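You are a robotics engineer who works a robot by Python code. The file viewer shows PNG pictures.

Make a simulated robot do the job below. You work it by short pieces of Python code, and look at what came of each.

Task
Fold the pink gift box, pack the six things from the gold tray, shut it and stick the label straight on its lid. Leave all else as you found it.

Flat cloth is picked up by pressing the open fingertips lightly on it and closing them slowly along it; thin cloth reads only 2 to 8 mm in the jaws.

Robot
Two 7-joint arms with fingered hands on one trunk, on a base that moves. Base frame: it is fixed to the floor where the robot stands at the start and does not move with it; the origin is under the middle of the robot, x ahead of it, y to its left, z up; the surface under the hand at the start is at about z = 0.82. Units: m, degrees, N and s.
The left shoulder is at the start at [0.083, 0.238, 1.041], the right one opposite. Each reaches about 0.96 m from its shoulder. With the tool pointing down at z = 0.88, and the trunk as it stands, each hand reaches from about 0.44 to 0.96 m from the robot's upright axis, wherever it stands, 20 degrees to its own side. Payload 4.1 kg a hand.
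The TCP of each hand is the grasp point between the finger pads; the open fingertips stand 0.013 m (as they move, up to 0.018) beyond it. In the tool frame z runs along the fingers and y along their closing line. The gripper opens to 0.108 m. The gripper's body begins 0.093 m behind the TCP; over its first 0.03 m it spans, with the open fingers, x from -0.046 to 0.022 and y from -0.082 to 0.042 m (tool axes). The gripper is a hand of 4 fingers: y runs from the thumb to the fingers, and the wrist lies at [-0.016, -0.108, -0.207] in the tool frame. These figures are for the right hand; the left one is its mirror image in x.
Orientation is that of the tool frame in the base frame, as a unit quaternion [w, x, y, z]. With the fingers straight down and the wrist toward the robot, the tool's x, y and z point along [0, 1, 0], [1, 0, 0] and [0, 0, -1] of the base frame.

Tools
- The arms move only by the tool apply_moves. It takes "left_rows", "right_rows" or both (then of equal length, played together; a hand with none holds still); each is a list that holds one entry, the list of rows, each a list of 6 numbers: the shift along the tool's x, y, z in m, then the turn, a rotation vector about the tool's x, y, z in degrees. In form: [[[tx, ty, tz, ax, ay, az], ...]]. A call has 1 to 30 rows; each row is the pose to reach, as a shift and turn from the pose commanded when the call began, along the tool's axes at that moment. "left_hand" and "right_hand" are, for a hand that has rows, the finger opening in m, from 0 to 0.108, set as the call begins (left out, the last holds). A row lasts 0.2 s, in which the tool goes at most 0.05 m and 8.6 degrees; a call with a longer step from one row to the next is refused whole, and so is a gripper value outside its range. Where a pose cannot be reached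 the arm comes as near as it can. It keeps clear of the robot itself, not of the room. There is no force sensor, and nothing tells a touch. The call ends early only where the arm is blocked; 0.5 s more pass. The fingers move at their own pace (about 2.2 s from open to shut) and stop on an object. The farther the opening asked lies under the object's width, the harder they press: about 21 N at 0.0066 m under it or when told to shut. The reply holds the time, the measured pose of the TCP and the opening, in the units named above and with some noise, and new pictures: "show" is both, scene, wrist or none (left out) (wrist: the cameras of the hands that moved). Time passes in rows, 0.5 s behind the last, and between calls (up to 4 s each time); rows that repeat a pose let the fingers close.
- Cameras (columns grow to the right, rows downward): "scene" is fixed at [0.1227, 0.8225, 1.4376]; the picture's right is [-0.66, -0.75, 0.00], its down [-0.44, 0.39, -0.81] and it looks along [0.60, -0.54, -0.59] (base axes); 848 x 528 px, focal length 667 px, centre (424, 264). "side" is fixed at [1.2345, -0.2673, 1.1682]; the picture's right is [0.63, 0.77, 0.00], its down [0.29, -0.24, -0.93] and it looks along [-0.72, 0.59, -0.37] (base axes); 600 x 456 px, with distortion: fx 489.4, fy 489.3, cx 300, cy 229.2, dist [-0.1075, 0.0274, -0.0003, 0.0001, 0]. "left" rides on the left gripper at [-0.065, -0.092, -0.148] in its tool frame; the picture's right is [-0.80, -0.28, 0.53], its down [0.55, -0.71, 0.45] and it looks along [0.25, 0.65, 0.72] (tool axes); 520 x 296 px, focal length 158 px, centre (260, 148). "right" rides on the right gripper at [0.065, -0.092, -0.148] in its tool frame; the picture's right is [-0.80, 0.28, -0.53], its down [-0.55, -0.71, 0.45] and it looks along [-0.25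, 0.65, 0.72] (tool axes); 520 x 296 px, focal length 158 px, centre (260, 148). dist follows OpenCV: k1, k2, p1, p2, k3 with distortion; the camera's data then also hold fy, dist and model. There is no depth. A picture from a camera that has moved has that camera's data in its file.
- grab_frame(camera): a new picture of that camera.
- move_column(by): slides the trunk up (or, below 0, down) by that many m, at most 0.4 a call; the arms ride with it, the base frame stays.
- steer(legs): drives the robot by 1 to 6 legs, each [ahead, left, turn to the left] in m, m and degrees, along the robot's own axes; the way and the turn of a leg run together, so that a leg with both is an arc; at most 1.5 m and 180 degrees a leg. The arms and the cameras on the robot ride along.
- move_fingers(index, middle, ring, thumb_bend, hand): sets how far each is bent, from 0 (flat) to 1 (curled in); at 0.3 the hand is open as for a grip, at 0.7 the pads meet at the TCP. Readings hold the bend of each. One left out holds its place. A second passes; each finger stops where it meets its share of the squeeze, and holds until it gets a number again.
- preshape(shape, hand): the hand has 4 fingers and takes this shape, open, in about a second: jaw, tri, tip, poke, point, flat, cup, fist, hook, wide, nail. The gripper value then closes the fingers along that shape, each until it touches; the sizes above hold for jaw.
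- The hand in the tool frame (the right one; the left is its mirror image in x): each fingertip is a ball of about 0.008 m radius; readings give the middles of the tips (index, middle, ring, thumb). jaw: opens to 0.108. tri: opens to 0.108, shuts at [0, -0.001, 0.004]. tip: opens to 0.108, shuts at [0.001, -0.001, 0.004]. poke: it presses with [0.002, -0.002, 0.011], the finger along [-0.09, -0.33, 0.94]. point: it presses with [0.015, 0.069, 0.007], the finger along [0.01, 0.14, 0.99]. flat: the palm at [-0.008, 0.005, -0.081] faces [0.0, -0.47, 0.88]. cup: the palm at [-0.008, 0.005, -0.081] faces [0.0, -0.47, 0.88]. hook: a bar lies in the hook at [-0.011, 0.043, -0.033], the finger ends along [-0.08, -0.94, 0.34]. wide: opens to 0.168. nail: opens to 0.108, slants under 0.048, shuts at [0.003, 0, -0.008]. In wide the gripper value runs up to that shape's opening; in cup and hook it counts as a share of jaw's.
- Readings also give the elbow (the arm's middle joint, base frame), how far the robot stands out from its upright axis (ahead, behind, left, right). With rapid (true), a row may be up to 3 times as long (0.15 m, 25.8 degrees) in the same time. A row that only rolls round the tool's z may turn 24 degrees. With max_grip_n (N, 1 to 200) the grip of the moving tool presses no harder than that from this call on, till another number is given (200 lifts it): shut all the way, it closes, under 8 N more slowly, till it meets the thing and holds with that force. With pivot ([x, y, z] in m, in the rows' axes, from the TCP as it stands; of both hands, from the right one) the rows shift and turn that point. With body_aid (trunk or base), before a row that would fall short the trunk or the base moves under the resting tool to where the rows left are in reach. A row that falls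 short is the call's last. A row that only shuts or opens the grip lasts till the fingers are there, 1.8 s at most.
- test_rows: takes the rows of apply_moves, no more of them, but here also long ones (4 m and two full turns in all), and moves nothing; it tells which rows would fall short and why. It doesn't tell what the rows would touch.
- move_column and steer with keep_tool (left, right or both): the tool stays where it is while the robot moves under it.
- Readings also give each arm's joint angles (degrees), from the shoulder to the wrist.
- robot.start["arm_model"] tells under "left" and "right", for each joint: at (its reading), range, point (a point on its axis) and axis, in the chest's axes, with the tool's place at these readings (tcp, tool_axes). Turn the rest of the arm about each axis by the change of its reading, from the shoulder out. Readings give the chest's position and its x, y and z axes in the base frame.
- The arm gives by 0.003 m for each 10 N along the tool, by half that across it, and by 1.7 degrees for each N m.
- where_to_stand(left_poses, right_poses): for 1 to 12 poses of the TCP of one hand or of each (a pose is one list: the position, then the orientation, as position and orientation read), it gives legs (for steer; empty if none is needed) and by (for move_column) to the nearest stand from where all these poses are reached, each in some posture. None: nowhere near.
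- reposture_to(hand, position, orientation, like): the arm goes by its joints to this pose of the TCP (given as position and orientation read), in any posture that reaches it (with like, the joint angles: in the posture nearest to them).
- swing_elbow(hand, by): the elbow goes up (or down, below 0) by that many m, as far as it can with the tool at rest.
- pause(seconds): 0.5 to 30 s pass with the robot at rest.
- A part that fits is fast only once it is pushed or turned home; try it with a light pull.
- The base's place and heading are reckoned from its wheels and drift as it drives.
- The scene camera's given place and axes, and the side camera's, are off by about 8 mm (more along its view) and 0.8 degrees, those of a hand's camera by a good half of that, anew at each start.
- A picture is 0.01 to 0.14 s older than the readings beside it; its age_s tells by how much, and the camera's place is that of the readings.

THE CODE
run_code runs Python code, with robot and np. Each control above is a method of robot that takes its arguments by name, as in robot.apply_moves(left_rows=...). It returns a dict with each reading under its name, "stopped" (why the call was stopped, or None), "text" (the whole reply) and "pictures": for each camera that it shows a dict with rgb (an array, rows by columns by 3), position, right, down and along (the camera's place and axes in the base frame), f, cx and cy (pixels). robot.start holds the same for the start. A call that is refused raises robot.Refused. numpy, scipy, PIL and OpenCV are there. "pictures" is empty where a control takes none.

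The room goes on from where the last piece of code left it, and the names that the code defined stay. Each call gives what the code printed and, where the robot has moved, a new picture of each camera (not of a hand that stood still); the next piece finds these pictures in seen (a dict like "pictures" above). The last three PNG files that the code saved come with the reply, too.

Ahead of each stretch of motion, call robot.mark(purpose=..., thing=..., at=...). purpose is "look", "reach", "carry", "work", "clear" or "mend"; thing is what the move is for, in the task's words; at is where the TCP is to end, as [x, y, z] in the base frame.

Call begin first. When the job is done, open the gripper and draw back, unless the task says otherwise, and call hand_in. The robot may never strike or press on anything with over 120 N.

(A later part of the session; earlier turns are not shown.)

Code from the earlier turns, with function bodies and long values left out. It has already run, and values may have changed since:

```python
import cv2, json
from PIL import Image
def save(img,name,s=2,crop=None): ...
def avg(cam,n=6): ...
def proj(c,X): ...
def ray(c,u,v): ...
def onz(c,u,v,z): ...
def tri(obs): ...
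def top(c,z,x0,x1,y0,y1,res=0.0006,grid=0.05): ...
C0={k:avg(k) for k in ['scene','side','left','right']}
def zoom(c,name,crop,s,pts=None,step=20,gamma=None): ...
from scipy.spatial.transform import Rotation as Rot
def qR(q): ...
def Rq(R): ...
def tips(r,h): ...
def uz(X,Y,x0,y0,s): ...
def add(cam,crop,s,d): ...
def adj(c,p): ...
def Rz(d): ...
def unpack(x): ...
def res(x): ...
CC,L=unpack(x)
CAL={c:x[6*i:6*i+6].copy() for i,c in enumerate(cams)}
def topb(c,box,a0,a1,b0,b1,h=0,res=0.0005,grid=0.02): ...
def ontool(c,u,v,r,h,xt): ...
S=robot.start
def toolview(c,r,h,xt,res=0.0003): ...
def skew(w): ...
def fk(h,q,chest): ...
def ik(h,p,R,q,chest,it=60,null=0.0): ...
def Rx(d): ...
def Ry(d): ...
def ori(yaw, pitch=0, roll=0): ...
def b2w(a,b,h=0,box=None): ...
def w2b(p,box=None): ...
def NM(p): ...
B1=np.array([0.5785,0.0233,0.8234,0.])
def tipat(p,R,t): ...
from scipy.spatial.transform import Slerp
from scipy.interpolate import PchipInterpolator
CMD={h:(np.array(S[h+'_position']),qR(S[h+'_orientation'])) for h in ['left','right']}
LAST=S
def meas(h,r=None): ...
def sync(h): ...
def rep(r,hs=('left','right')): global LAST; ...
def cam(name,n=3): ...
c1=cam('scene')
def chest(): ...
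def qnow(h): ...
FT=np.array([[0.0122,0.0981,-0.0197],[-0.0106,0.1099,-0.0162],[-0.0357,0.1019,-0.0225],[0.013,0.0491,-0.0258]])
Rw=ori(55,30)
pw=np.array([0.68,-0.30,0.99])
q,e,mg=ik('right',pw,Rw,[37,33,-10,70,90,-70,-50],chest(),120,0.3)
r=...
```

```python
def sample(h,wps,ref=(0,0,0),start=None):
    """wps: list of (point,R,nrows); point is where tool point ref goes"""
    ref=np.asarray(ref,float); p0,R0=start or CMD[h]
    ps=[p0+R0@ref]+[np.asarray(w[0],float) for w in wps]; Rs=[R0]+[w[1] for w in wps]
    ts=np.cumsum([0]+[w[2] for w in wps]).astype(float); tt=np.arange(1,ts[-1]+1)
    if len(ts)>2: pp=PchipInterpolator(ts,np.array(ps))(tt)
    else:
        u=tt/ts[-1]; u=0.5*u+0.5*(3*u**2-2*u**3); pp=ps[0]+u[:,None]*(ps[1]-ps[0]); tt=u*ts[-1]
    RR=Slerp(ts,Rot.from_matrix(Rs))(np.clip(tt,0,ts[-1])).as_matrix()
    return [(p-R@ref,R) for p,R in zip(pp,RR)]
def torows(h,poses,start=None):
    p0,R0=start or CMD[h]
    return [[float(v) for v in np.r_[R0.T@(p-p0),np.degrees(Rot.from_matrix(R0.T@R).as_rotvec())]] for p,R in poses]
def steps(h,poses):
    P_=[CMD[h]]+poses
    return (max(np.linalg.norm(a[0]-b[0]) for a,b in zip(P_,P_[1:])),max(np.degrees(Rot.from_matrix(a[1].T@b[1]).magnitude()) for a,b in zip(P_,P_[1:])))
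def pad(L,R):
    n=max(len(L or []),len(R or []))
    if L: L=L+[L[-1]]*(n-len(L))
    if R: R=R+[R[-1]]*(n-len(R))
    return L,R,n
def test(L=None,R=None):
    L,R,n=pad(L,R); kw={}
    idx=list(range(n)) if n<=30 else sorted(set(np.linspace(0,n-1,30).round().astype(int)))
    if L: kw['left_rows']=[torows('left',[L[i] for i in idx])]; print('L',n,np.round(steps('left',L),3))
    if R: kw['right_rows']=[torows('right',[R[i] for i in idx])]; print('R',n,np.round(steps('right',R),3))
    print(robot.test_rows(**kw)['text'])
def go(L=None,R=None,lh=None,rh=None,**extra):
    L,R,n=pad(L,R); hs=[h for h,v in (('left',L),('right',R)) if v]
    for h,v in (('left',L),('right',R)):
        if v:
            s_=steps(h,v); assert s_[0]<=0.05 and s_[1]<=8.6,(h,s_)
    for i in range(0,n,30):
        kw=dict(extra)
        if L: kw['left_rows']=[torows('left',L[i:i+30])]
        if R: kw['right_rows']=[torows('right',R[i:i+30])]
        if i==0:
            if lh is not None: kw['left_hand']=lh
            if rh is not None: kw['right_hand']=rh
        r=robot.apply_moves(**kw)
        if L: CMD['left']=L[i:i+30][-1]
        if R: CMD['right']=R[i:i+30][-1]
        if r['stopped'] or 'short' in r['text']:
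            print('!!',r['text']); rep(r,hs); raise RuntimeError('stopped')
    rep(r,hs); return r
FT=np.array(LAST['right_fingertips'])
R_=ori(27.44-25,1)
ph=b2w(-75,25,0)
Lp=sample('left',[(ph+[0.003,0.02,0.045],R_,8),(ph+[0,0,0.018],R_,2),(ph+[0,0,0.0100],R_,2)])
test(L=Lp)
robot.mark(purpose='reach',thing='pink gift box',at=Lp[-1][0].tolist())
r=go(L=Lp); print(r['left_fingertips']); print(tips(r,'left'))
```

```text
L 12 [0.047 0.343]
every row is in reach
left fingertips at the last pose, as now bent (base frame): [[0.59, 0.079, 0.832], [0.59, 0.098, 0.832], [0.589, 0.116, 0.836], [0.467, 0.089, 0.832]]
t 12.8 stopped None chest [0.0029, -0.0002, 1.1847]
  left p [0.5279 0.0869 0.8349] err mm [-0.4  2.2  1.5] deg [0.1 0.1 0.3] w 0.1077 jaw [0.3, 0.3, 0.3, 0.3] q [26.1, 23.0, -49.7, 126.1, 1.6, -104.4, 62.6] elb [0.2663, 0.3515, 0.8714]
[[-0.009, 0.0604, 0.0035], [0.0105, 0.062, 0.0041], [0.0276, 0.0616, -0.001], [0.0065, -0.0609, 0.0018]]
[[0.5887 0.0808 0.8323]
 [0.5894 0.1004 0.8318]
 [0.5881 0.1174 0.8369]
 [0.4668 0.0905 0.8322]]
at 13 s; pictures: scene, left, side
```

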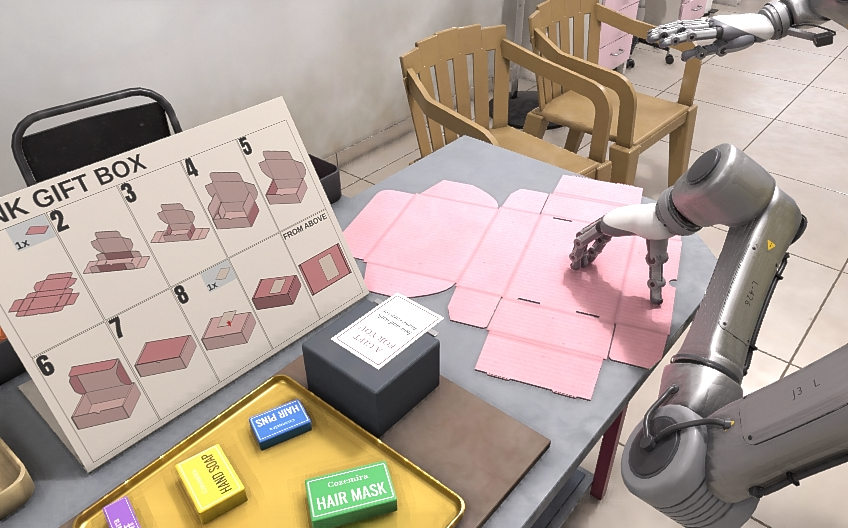

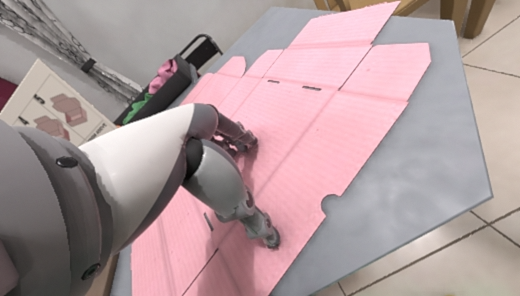

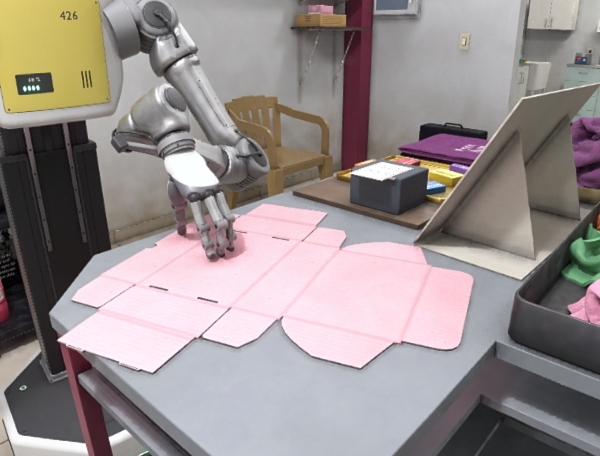

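```python
pm,Rm=meas('left')
loc=w2b(pm)
pe=b2w(loc[0],loc[1],0,B1); pe[2]=0.8312
Re=Rz(-27.44)@CMD['left'][1]
p0=CMD['left'][0].copy(); p0[2]=0.8312
La=sample('left',[(p0,CMD['left'][1],2)])
Lp=La+sample('left',[(pe,Re,10)],start=La[-1])
Rp=sample('right',[(np.array([0.825,-0.19,0.808]),ori(65,38),12)],ref=FT[1])
test(Lp,Rp)
robot.mark(purpose='carry',thing='pink gift box',at=pe.tolist())
r=go(Lp,Rp); print(r['left_fingertips']); print(tips(r,'left')); print(tips(r,'right'))
cs=cam('side'); cl=cam('left')
Image.fromarray(topb(cs,B1,-0.22,0.42,-0.34,0.34)).save('a.png')
```

```text
L 12 [0.005 3.403]
R 12 [0.03  1.326]
right hand would fall short: row 11, 12 (row 11: the arm is stretched; short by 0.018 m and 1.0 degrees; the last pose is in reach with the trunk moved by -0.1 m; with body_aid the robot looks for a place from which the rows are in reach)
left fingertips at the last pose, as now bent (base frame): [[0.556, 0.017, 0.83], [0.565, 0.034, 0.83], [0.572, 0.05, 0.834], [0.452, 0.083, 0.829]]
right fingertips at the last pose, as now bent (base frame): [[0.798, -0.191, 0.805], [0.825, -0.189, 0.809], [0.842, -0.21, 0.806], [0.779, -0.227, 0.778]]
!! clock: 15.5
left_position: [0.5053, 0.0532, 0.8339]
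left_orientation: [0.009, 0.834, 0.552, 0.009]
left_grip_width: 0.1051
left_shape: jaw
left_bend: [0.3, 0.3, 0.3, 0.31]
left_fingertips: [[-0.009, 0.0604, 0.0035], [0.0091, 0.0605, 0.0039], [0.0276, 0.0616, -0.001], [0.0065, -0.0609, 0.0018]]
left_joint angles: [26.9, 28.6, -52.6, 130.3, 12.3, -91.0, 48.1]
left_elbow: [0.2667, 0.3855, 0.8888]
right_position: [0.7713, -0.26, 0.7493]
right_orientation: [0.073, 0.216, 0.923, 0.31]
right_grip_width: 0.1039
right_shape: flat
right_bend: [0.0, 0.0, 0.0, 0.7]
right_fingertips: [[0.013, 0.1026, -0.0258], [-0.0115, 0.1144, -0.0208], [-0.0353, 0.105, -0.0258], [0.0142, 0.0545, -0.0292]]
right_joint angles: [51.2, 24.8, 10.4, 23.1, 89.9, -76.6, -98.4]
right_elbow: [0.402, -0.3502, 1.0105]
right hand out of reach, approached as far as the arm can: row 11 (row 11: the arm is stretched; short by 0.016 m and 1.0 degrees)
left joints allow a turn about the tool's z of: [260.0, -40.0]
right joints allow a turn about the tool's z of: [0.0, 0.0]
trunk travel left (down, up): [-0.693, 0.247]
robot x, y, heading: [-0.0004, 0.0025, -0.1]
stands out: [0.845, 0.289, 0.461, 0.513]
chest position: [0.0033, -0.0, 1.1885]
chest axes: [[1.0, 0.0001, -0.0037], [-0.0001, 1.0, 0.0007], [0.0037, -0.0007, 1.0]]
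t 15.5 stopped None chest [0.0033, -0.0, 1.1885]
  left p [0.5053 0.0532 0.8339] err mm [1.2 2.8 2.7] deg [ 0.1 -0.5  2. ] w 0.1051 jaw [0.3, 0.3, 0.3, 0.31] q [26.9, 28.6, -52.6, 130.3, 12.3, -91.0, 48.1] elb [0.2667, 0.3855, 0.8888]
  right p [ 0.7713 -0.26    0.7493] err mm [-10.6  -4.8  28.1] deg [-0.8  0.3 -1.4] w 0.1039 flat [0.0, 0.0, 0.0, 0.7] q [51.2, 24.8, 10.4, 23.1, 89.9, -76.6, -98.4] elb [0.402, -0.3502, 1.0105]
Traceback (most recent call last):
  File "code14", line 12, in <module>
    r=go(Lp,Rp); print(r['left_fingertips']); print(tips(r,'left')); print(tips(r,'right'))
  File "code13", line 45, in go
    print('!!',r['text']); rep(r,hs); raise RuntimeError('stopped')
                                      ^^^^^^^^^^^^^^^^^^^^^^^^^^^^^
RuntimeError: stopped
at 15 s; pictures: scene, right, left, side
```

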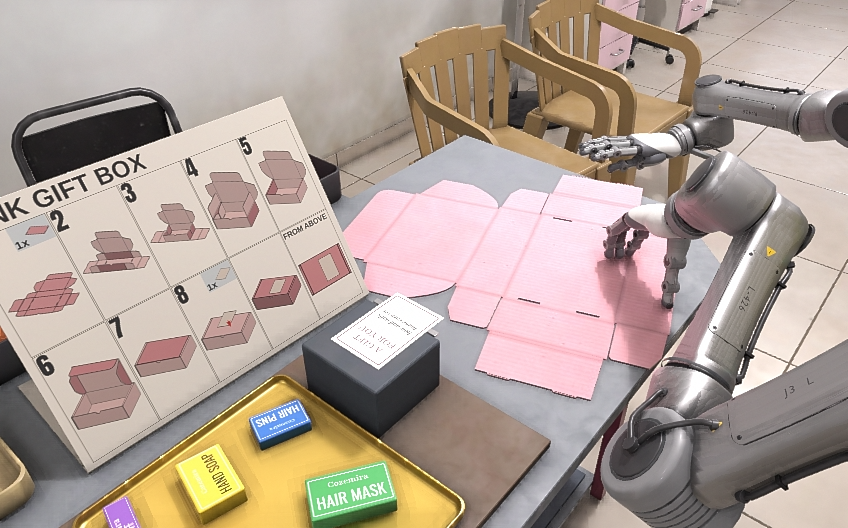

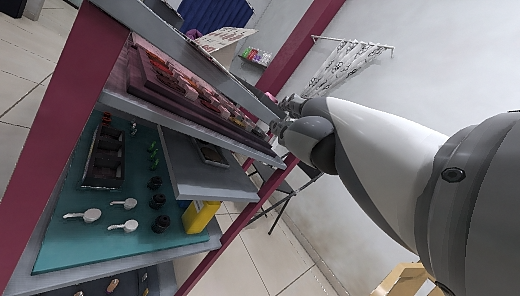

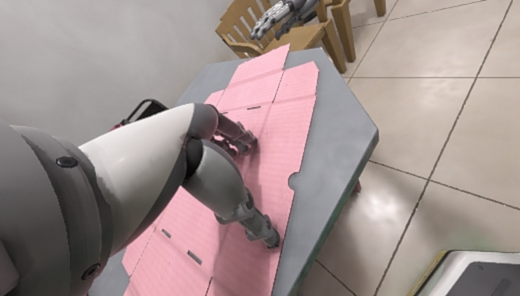

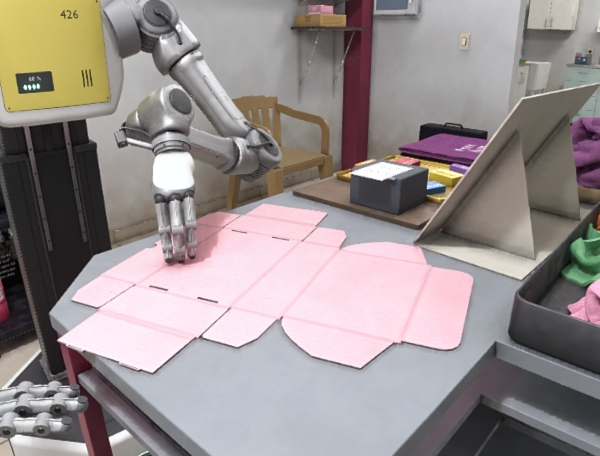

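```python
cs=cam('side',6); cl=cam('left',4); cc=cam('scene',4)
a=cv2.cvtColor(C0['side']['rgb'],cv2.COLOR_RGB2GRAY).astype(np.float32); b=cv2.cvtColor(cs['rgb'],cv2.COLOR_RGB2GRAY).astype(np.float32)
pts=np.float32([uz(X,Y,40,180,4) for X,Y in [(452,771),(791,668),(1283,752),(1445,653),(1150,131),(711,489),(1216,203),(125,480)]])
n,st,er=cv2.calcOpticalFlowPyrLK(a.astype(np.uint8),b.astype(np.uint8),pts,None,winSize=(15,15)); print(n-pts)
zoom(cs,'a.png',(120,190,240,290),10,proj(cs,tips(LAST,'left')),10)
zoom(cc,'b.png',(580,210,700,320),10,proj(cc,tips(LAST,'left')),10)
zoom(cl,'c.png',(200,100,340,270),7,proj(cl,tips(LAST,'left')),10)
```

```text
[[ 0.0174 -0.0006]
 [-0.0341 -0.0099]
 [ 0.0122  0.0039]
 [-0.0027 -0.0042]
 [ 0.2906 -0.2377]
 [-0.0494 -0.0131]
 [ 0.0952 -0.0646]
 [-0.0769 -0.0177]]
at 15 s; pictures: a.png, b.png, c.png
```

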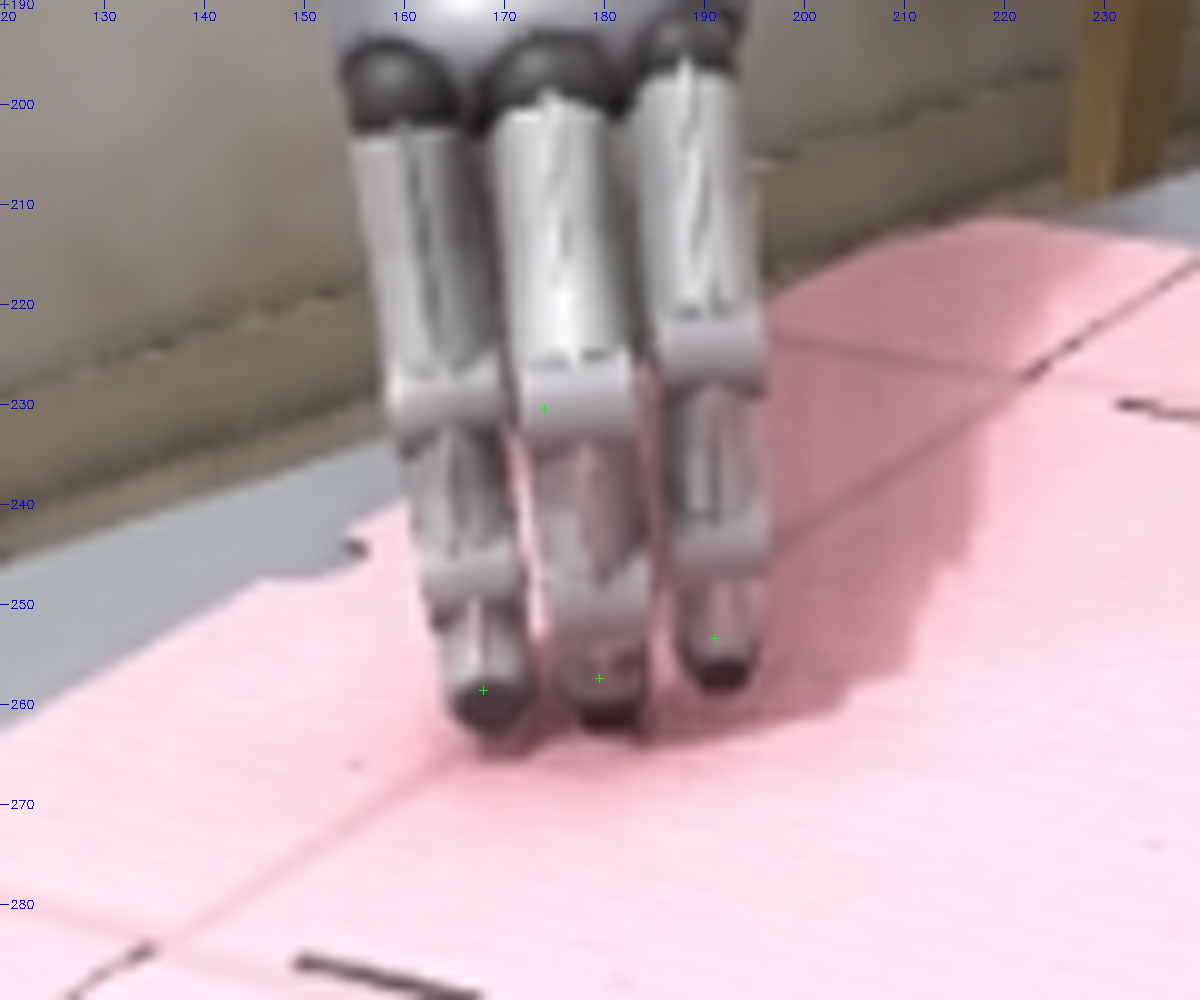

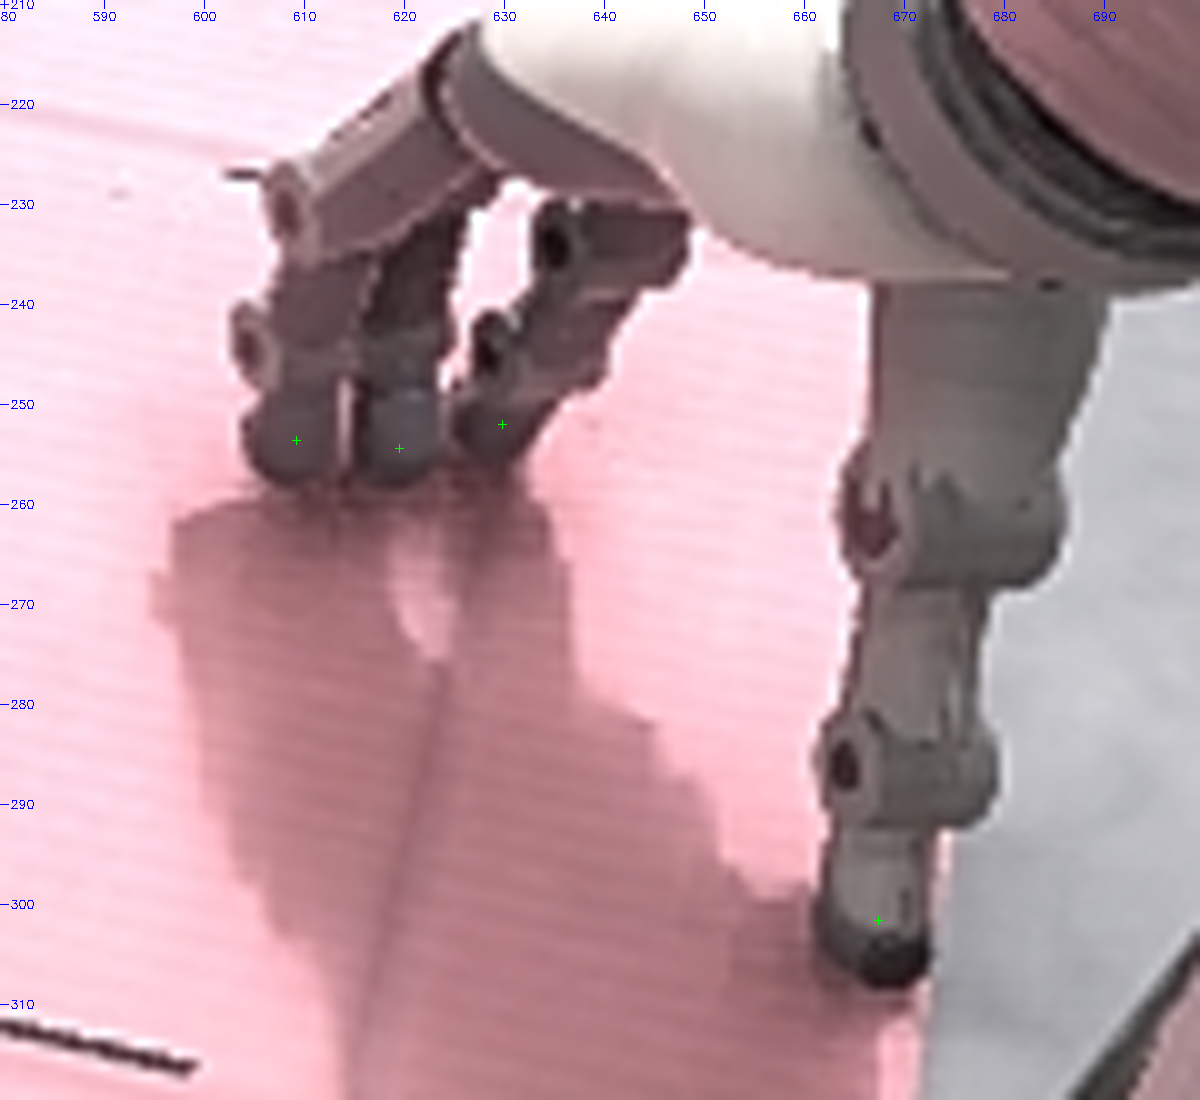

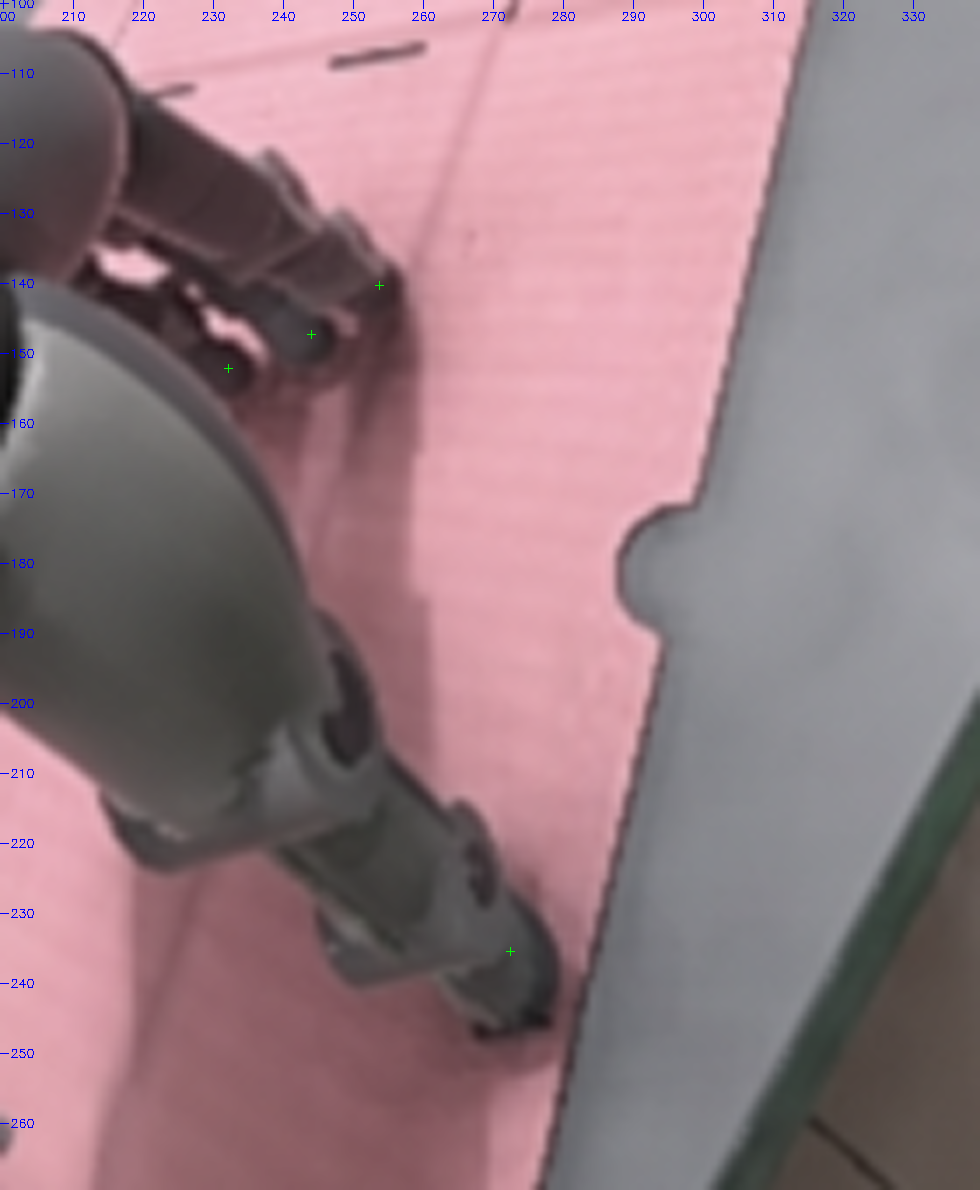

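```python
def Bmat(c):
    B=np.stack([c['right'],c['down'],c['along']],1); U,_,Vt=np.linalg.svd(B); return U@Vt
HC={}
for h in ['left','right']:
    c=robot.start['pictures'][h]; p,R=meas(h,S); HC[h]=(R.T@(c['position']-p),R.T@Bmat(c))
print(HC)
def posenow(h,n=5):
    c=avg(h,n); R=Bmat(c)@HC[h][1].T; return c['position']-R@HC[h][0],R
for h in ['left','right']:
    p,R=posenow(h,8); print(h,p,(p-meas(h)[0])*1000)
print('L row11',Lp[10][0],'R row11',Rp[10][0])
# refine blank height with the close left view
def boxpts(): return {n+s_:np.array([L[n][0],L[n][1]*(1 if s_=='+' else -1),0])*1000 for n in L for s_ in '+-'}
BP=boxpts()
zoom(cl,'a.png',(190,0,440,296),5,proj(cl,np.array([b2w(*v) for v in BP.values()])),20)
```

```text
{'left': (array([-0.0661, -0.0927, -0.1479]), array([[-0.7979,  0.5485,  0.2498],
       [-0.2827, -0.7066,  0.6487],
       [ 0.5324,  0.447 ,  0.7189]])), 'right': (array([ 0.0634, -0.091 , -0.1475]), array([[-0.7964, -0.5506, -0.2501],
       [ 0.2839, -0.7056,  0.6492],
       [-0.5339,  0.4461,  0.7183]]))}
left [0.5055 0.0538 0.8337] [ 0.2436  0.5732 -0.1574]
right [ 0.769 -0.261  0.748] [-2.2641 -1.0295 -1.3309]
L row11 [0.5057 0.0526 0.8312] R row11 [ 0.7766 -0.2576  0.735 ]
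at 15 s; pictures: a.png
```

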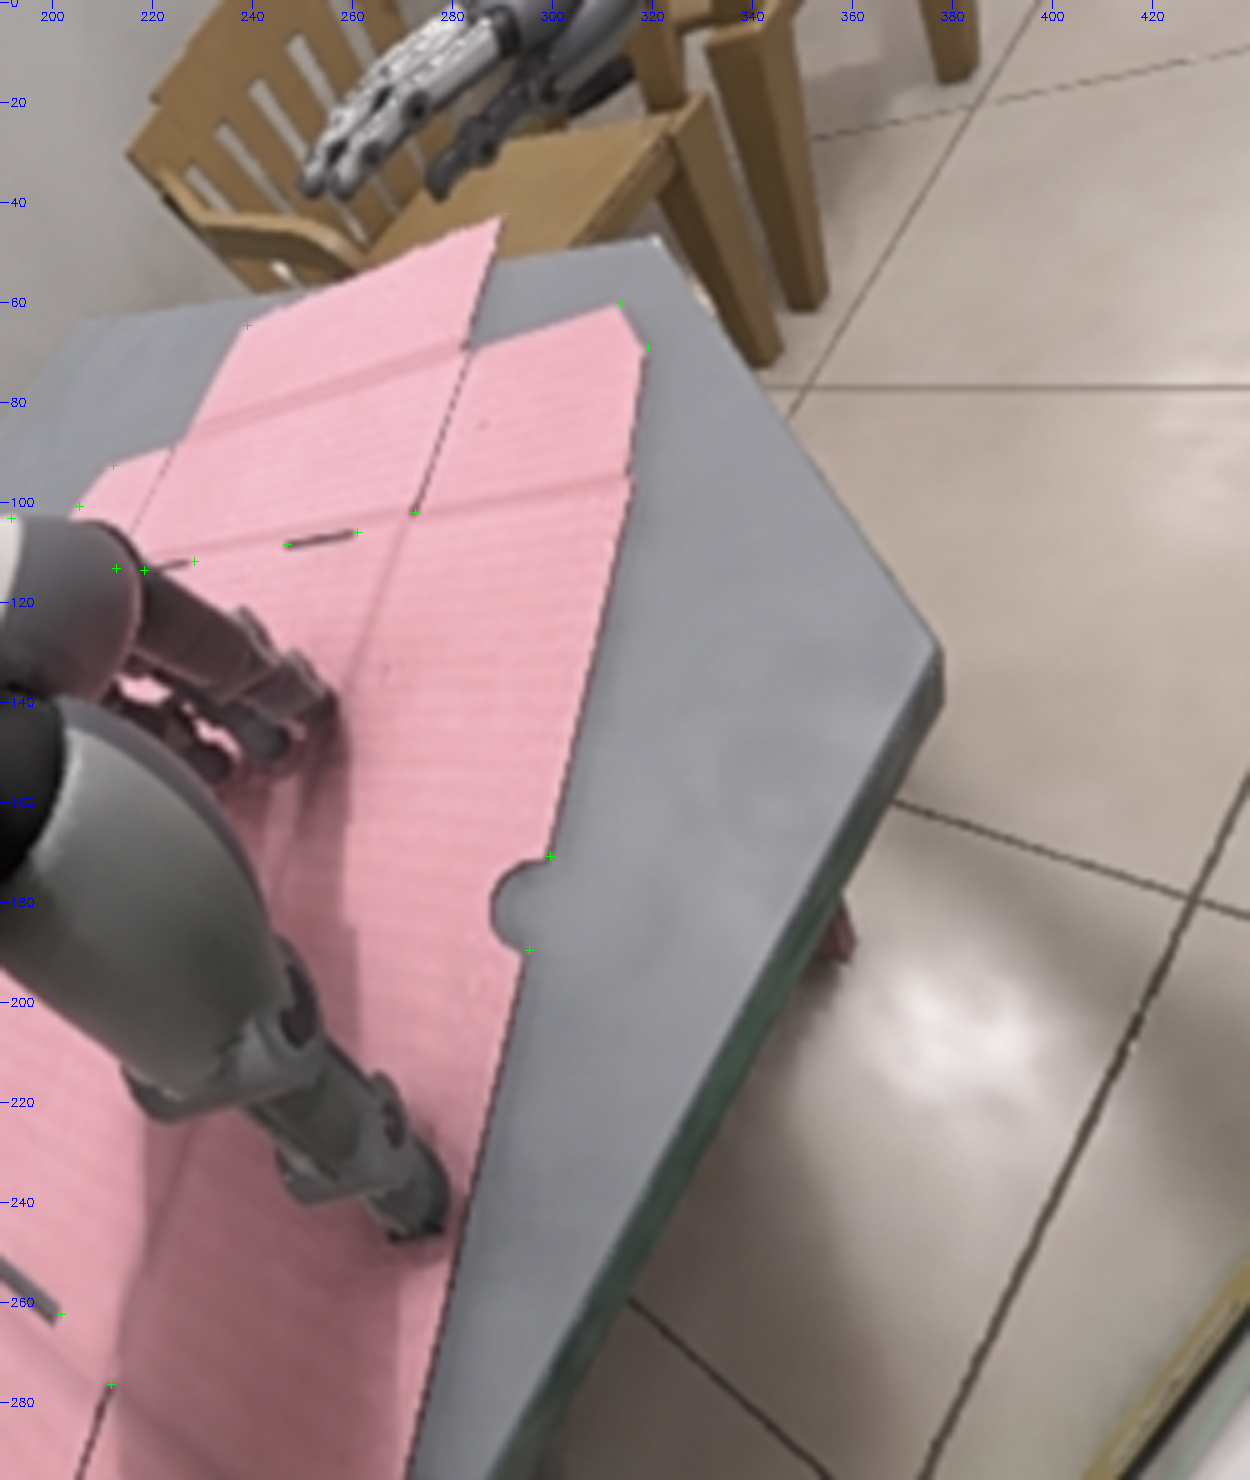

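```python
print(robot.test_rows(left_rows=[[[0]*6]],right_rows=[[[0]*6]])['text'])
for nm,(p,R) in [('L11',Lp[10]),('Lmeas',meas('left'))]: print(nm,(p+np.array(LAST['left_fingertips'])@R.T).round(4).tolist())
for nm,(p,R) in [('R11',Rp[10]),('Rmeas',meas('right'))]: print(nm,(p+FT@R.T).round(4).tolist())
r=robot.test_rows(left_rows=[[[0]*6]]); print(r.keys())
```

```text
every row is in reach
left fingertips at the last pose, as now bent (base frame): [[0.558, 0.021, 0.83], [0.565, 0.037, 0.83], [0.574, 0.054, 0.834], [0.452, 0.083, 0.829]]
right fingertips at the last pose, as now bent (base frame): [[0.788, -0.194, 0.832], [0.815, -0.194, 0.835], [0.832, -0.214, 0.833], [0.769, -0.231, 0.806]]
L11 [[0.5577, 0.0205, 0.8288], [0.5649, 0.0371, 0.8284], [0.5731, 0.0537, 0.8333], [0.4523, 0.0826, 0.8283]]
Lmeas [[0.5575, 0.0213, 0.8319], [0.5646, 0.0379, 0.8316], [0.5727, 0.0545, 0.8366], [0.4518, 0.083, 0.8306]]
R11 [[0.7932, -0.1929, 0.818], [0.8206, -0.1923, 0.8212], [0.8376, -0.212, 0.8195], [0.7748, -0.2286, 0.7914]]
Rmeas [[0.789, -0.1949, 0.8318], [0.8165, -0.1946, 0.835], [0.8331, -0.2146, 0.8333], [0.77, -0.2305, 0.8055]]
dict_keys(['stopped', 'text', 'every row is in reach', 'left fingertips at the last pose, as now bent (base frame)', 'pictures'])
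at 15 s; pictures: scene, side
```

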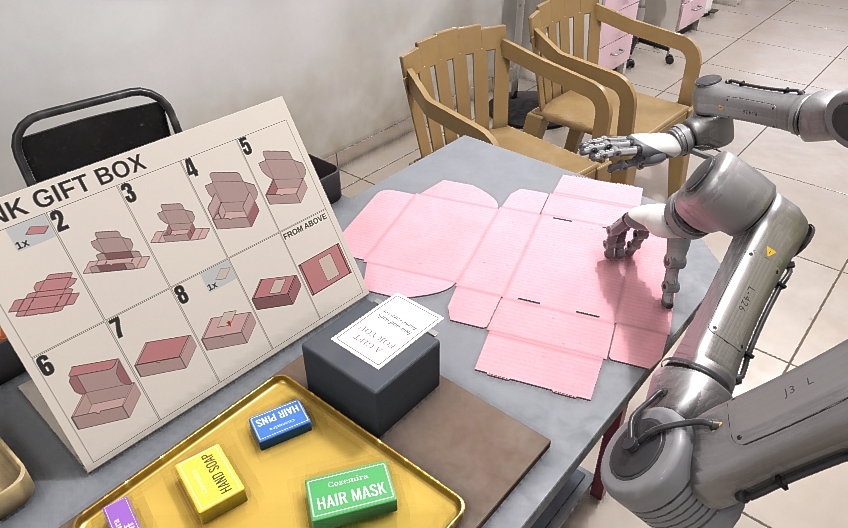

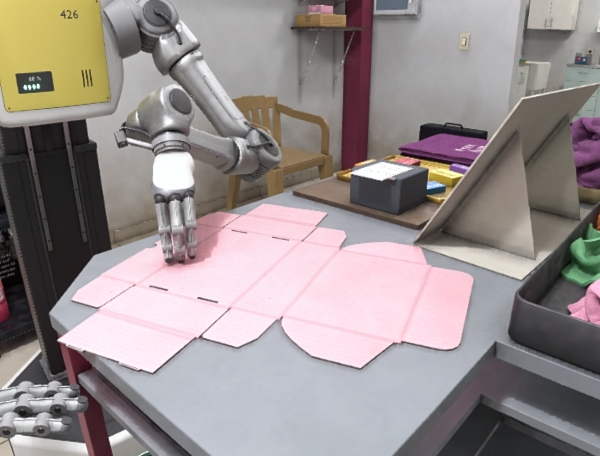

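```python
import re,ast
rng=np.random.default_rng(0)
def cmdpose(h,n=8):
    A=[];B=[]; ftp=np.array(LAST[h+'_fingertips'])
    for i in range(n):
        d=rng.normal(size=3); d*=0.5/np.linalg.norm(d)
        if i%2: d=-dl+rng.normal(size=3)*0.001
        dl=d
        t=robot.test_rows(**{h+'_rows':[[list(map(float,d))+[0,0,0]]]})['text']
        w=np.array(ast.literal_eval(re.search(h+r' fingertips at the last pose.*?: (\[\[.*?\]\])',t).group(1)))
        A+=list(ftp+d);B+=list(w)
    A=np.array(A);B=np.array(B); R=Rot.align_vectors(B-B.mean(0),A-A.mean(0))[0].as_matrix()
    return B.mean(0)-R@A.mean(0),R
def resync(*hs):
    for h in hs or ('left','right'):
        p,R=cmdpose(h); print('resync',h,np.round((p-CMD[h][0])*1000,1),np.round(np.degrees(Rot.from_matrix(R@CMD[h][1].T).as_rotvec()),2)); CMD[h]=(p,R)
resync()
print(CMD['left'][0],meas('left')[0])
def test(L=None,R=None,quiet=False):
    L,R,n=pad(L,R); kw={}
    idx=list(range(n)) if n<=30 else sorted(set(np.linspace(0,n-1,30).round().astype(int)))
    for h,v in (('left',L),('right',R)):
        if v:
            kw[h+'_rows']=[torows(h,[v[i] for i in idx])]
            if not quiet: print(h,n,np.round(steps(h,v),3))
    t=robot.test_rows(**kw)['text']; ok='every row is in reach' in t and 'would' not in t
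    if not ok or not quiet: print('\n'.join(l for l in t.split('\n') if 'fingertips' not in l))
    return ok
ZT=0.8234
pd0=b2w(225,-80,8); pd1=b2w(225,-80,8,B1); print(pd0,pd1)
Rd=ori(52,0)
Rp=sample('right',[(np.array([0.82,-0.13,0.875]),ori(60,25),4),(pd0+[0,-0.03,0.03],Rd,7),(pd0+[0,0,0.005],Rd,2),(pd0-[0,0,0.005],Rd,2)],ref=FT[1])
Rq_=sample('right',[(pd1-[0,0,0.005],ori(45,0),10)],ref=FT[1],start=Rp[-1])
test(R=Rp+Rq_)
for yaw,pit in [(50,28),(55,28),(50,34),(60,24),(45,34)]:
    print(yaw,pit); test(R=sample('right',[(np.array([0.815,-0.16,0.808]),ori(yaw,pit),4)],ref=FT[0]),quiet=True)
```

```text
resync left [2.  2.3 0.8] [ 0.07 -0.04  1.87]
resync right [-11.9  -4.5  28.2] [-0.82  0.39 -1.18]
[0.5062 0.0528 0.832 ] [0.5053 0.0532 0.8339]
[0.843  0.1298 0.8314] [ 0.8035 -0.0567  0.8314]
right 25 [0.038 3.747]
every row is in reach
50 28
55 28
50 34
60 24
45 34
at 15 s; pictures: scene, side
```

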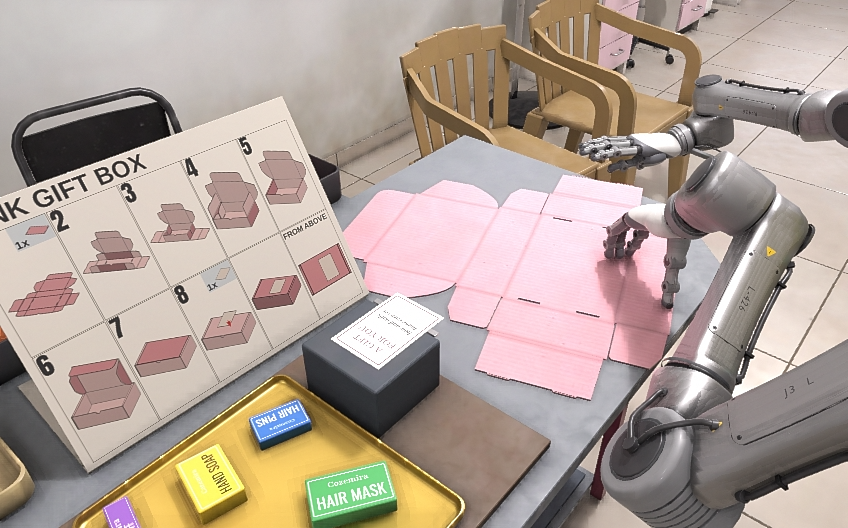

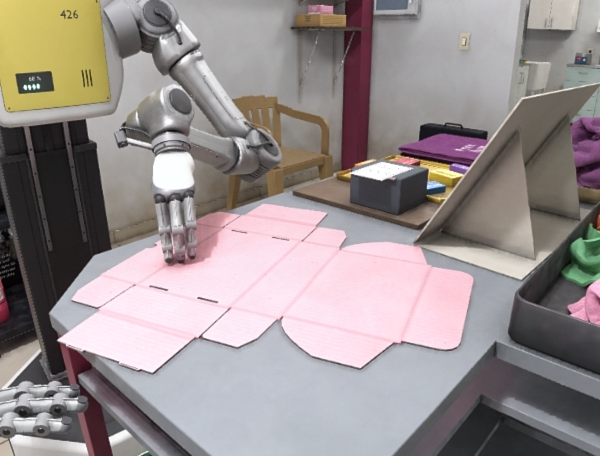

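```python
Lp=sample('left',[(CMD['left'][0]+[0,0,0.009],CMD['left'][1],3)])
robot.mark(purpose='mend',thing='pink gift box',at=Rp[-1][0].tolist())
r=go(Lp,Rp); print(r['right_fingertips']); print(tips(r,'right')); print(posenow('right')[0]-CMD['right'][0])
cs=cam('side'); zoom(cs,'a.png',(200,200,420,370),6,proj(cs,tips(r,'right')))
```

```text
t 19.7 stopped None chest [0.0063, 0.0006, 1.1859]
  left p [0.5057 0.0531 0.8401] err mm [-0.5  0.3 -0.9] deg [-0.1 -0.1  0.4] w 0.1041 jaw [0.3, 0.3, 0.3, 0.33] q [27.8, 28.3, -52.0, 131.2, 13.3, -92.6, 48.4] elb [0.2759, 0.3822, 0.8886]
  right p [0.765  0.0485 0.806 ] err mm [1.5 1.8 0.4] deg [ 0.4 -0.3  0.2] w 0.1039 flat [0.0, 0.0, 0.0, 0.7] q [55.0, 7.8, -36.6, 62.6, 45.4, -63.2, -9.3] elb [0.409, -0.2186, 0.9864]
[[0.013, 0.1026, -0.0258], [-0.012, 0.1158, -0.0224], [-0.0353, 0.105, -0.0258], [0.0142, 0.0545, -0.0292]]
[[0.8175 0.1373 0.8327]
 [0.8454 0.1325 0.8293]
 [0.8571 0.1096 0.8326]
 [0.7871 0.1001 0.8357]]
[-0.0013  0.0004  0.    ]
at 20 s; pictures: scene, right, left, side, a.png
```

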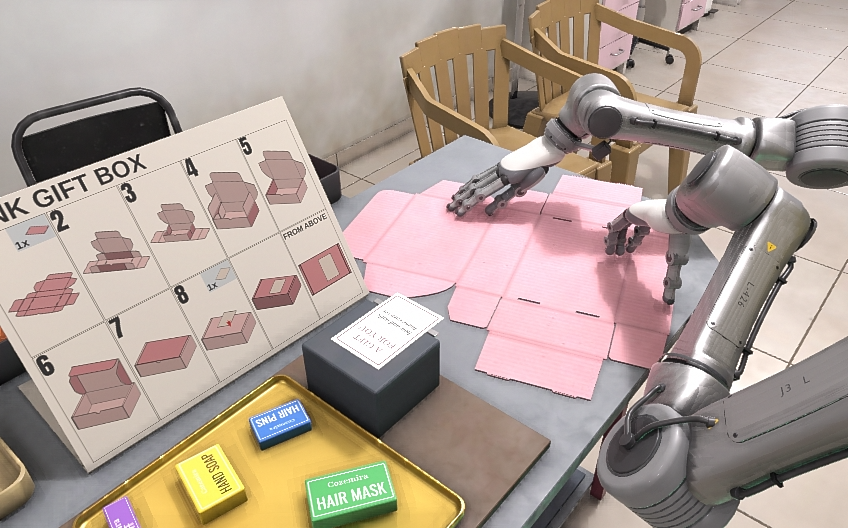

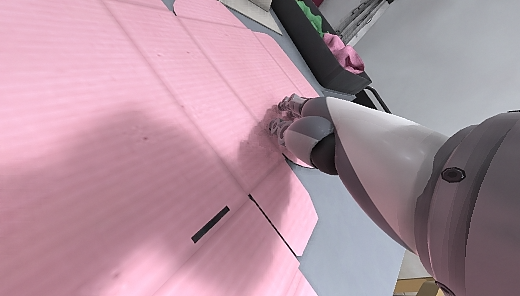

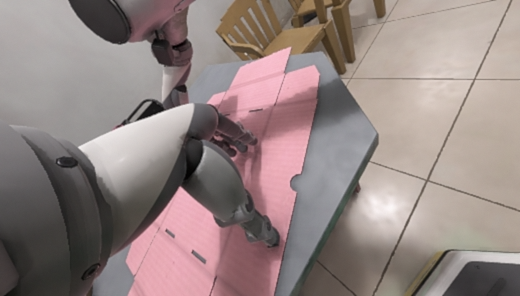

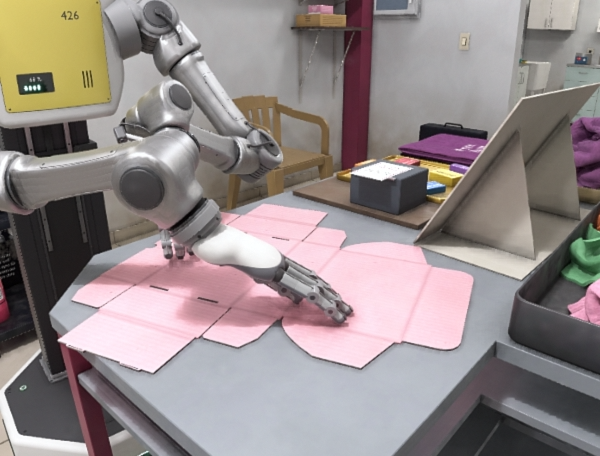

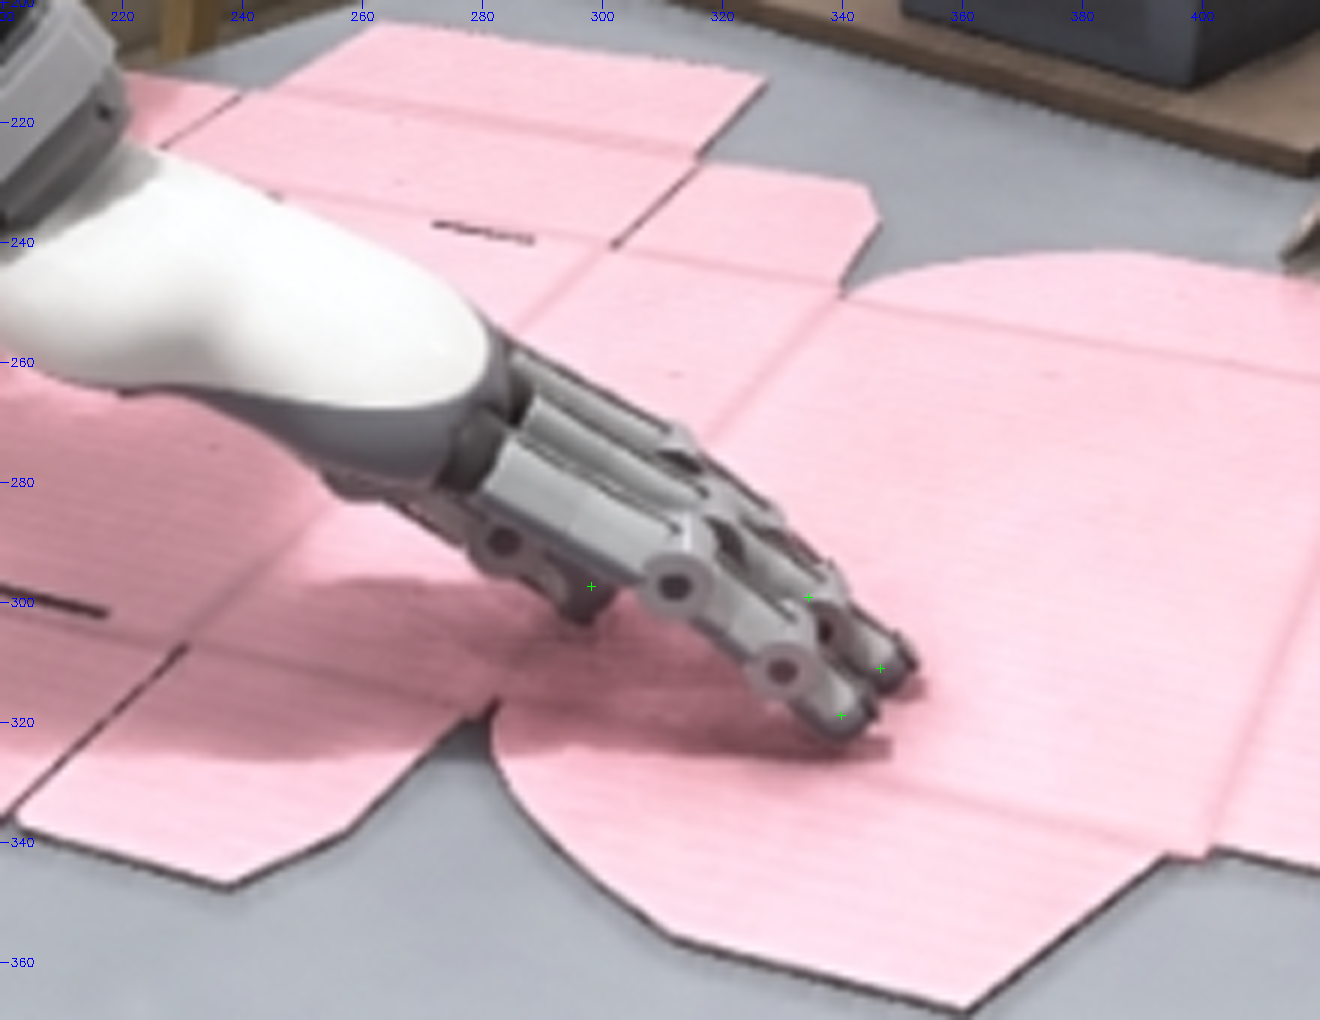

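```python
Ra=sample('right',[(pd0-[0,0,0.010],ori(52,-4),2)],ref=FT[1])
Rp=Ra+sample('right',[(pd1-[0,0,0.010],ori(30,-4),11)],ref=FT[1],start=Ra[-1])
assert test(R=Rp)
robot.mark(purpose='carry',thing='pink gift box',at=Rp[-1][0].tolist())
r=go(R=Rp); print(r['right_fingertips']); print(tips(r,'right'))
cs=cam('side')
Image.fromarray(topb(cs,B1,-0.22,0.42,-0.34,0.34)).save('a.png')
```

```text
right 13 [0.019 2.496]
every row is in reach
t 22.8 stopped None chest [0.0027, 0.0007, 1.1859]
  right p [ 0.6995 -0.1017  0.8131] err mm [1.8 2.8 4.5] deg [ 0.8 -1.4  0.4] w 0.1039 flat [0.0, 0.0, 0.0, 0.7] q [38.3, 22.4, -33.6, 94.1, 32.2, -76.6, 16.2] elb [0.3393, -0.3442, 0.9232]
[[0.013, 0.1026, -0.0258], [-0.0114, 0.1153, -0.0212], [-0.0353, 0.105, -0.0258], [0.0142, 0.0545, -0.0292]]
[[ 0.7823 -0.0381  0.8346]
 [ 0.8054 -0.0529  0.8295]
 [ 0.8088 -0.0786  0.8346]
 [ 0.7403 -0.0613  0.84  ]]
at 23 s; pictures: scene, right, side, a.png
```

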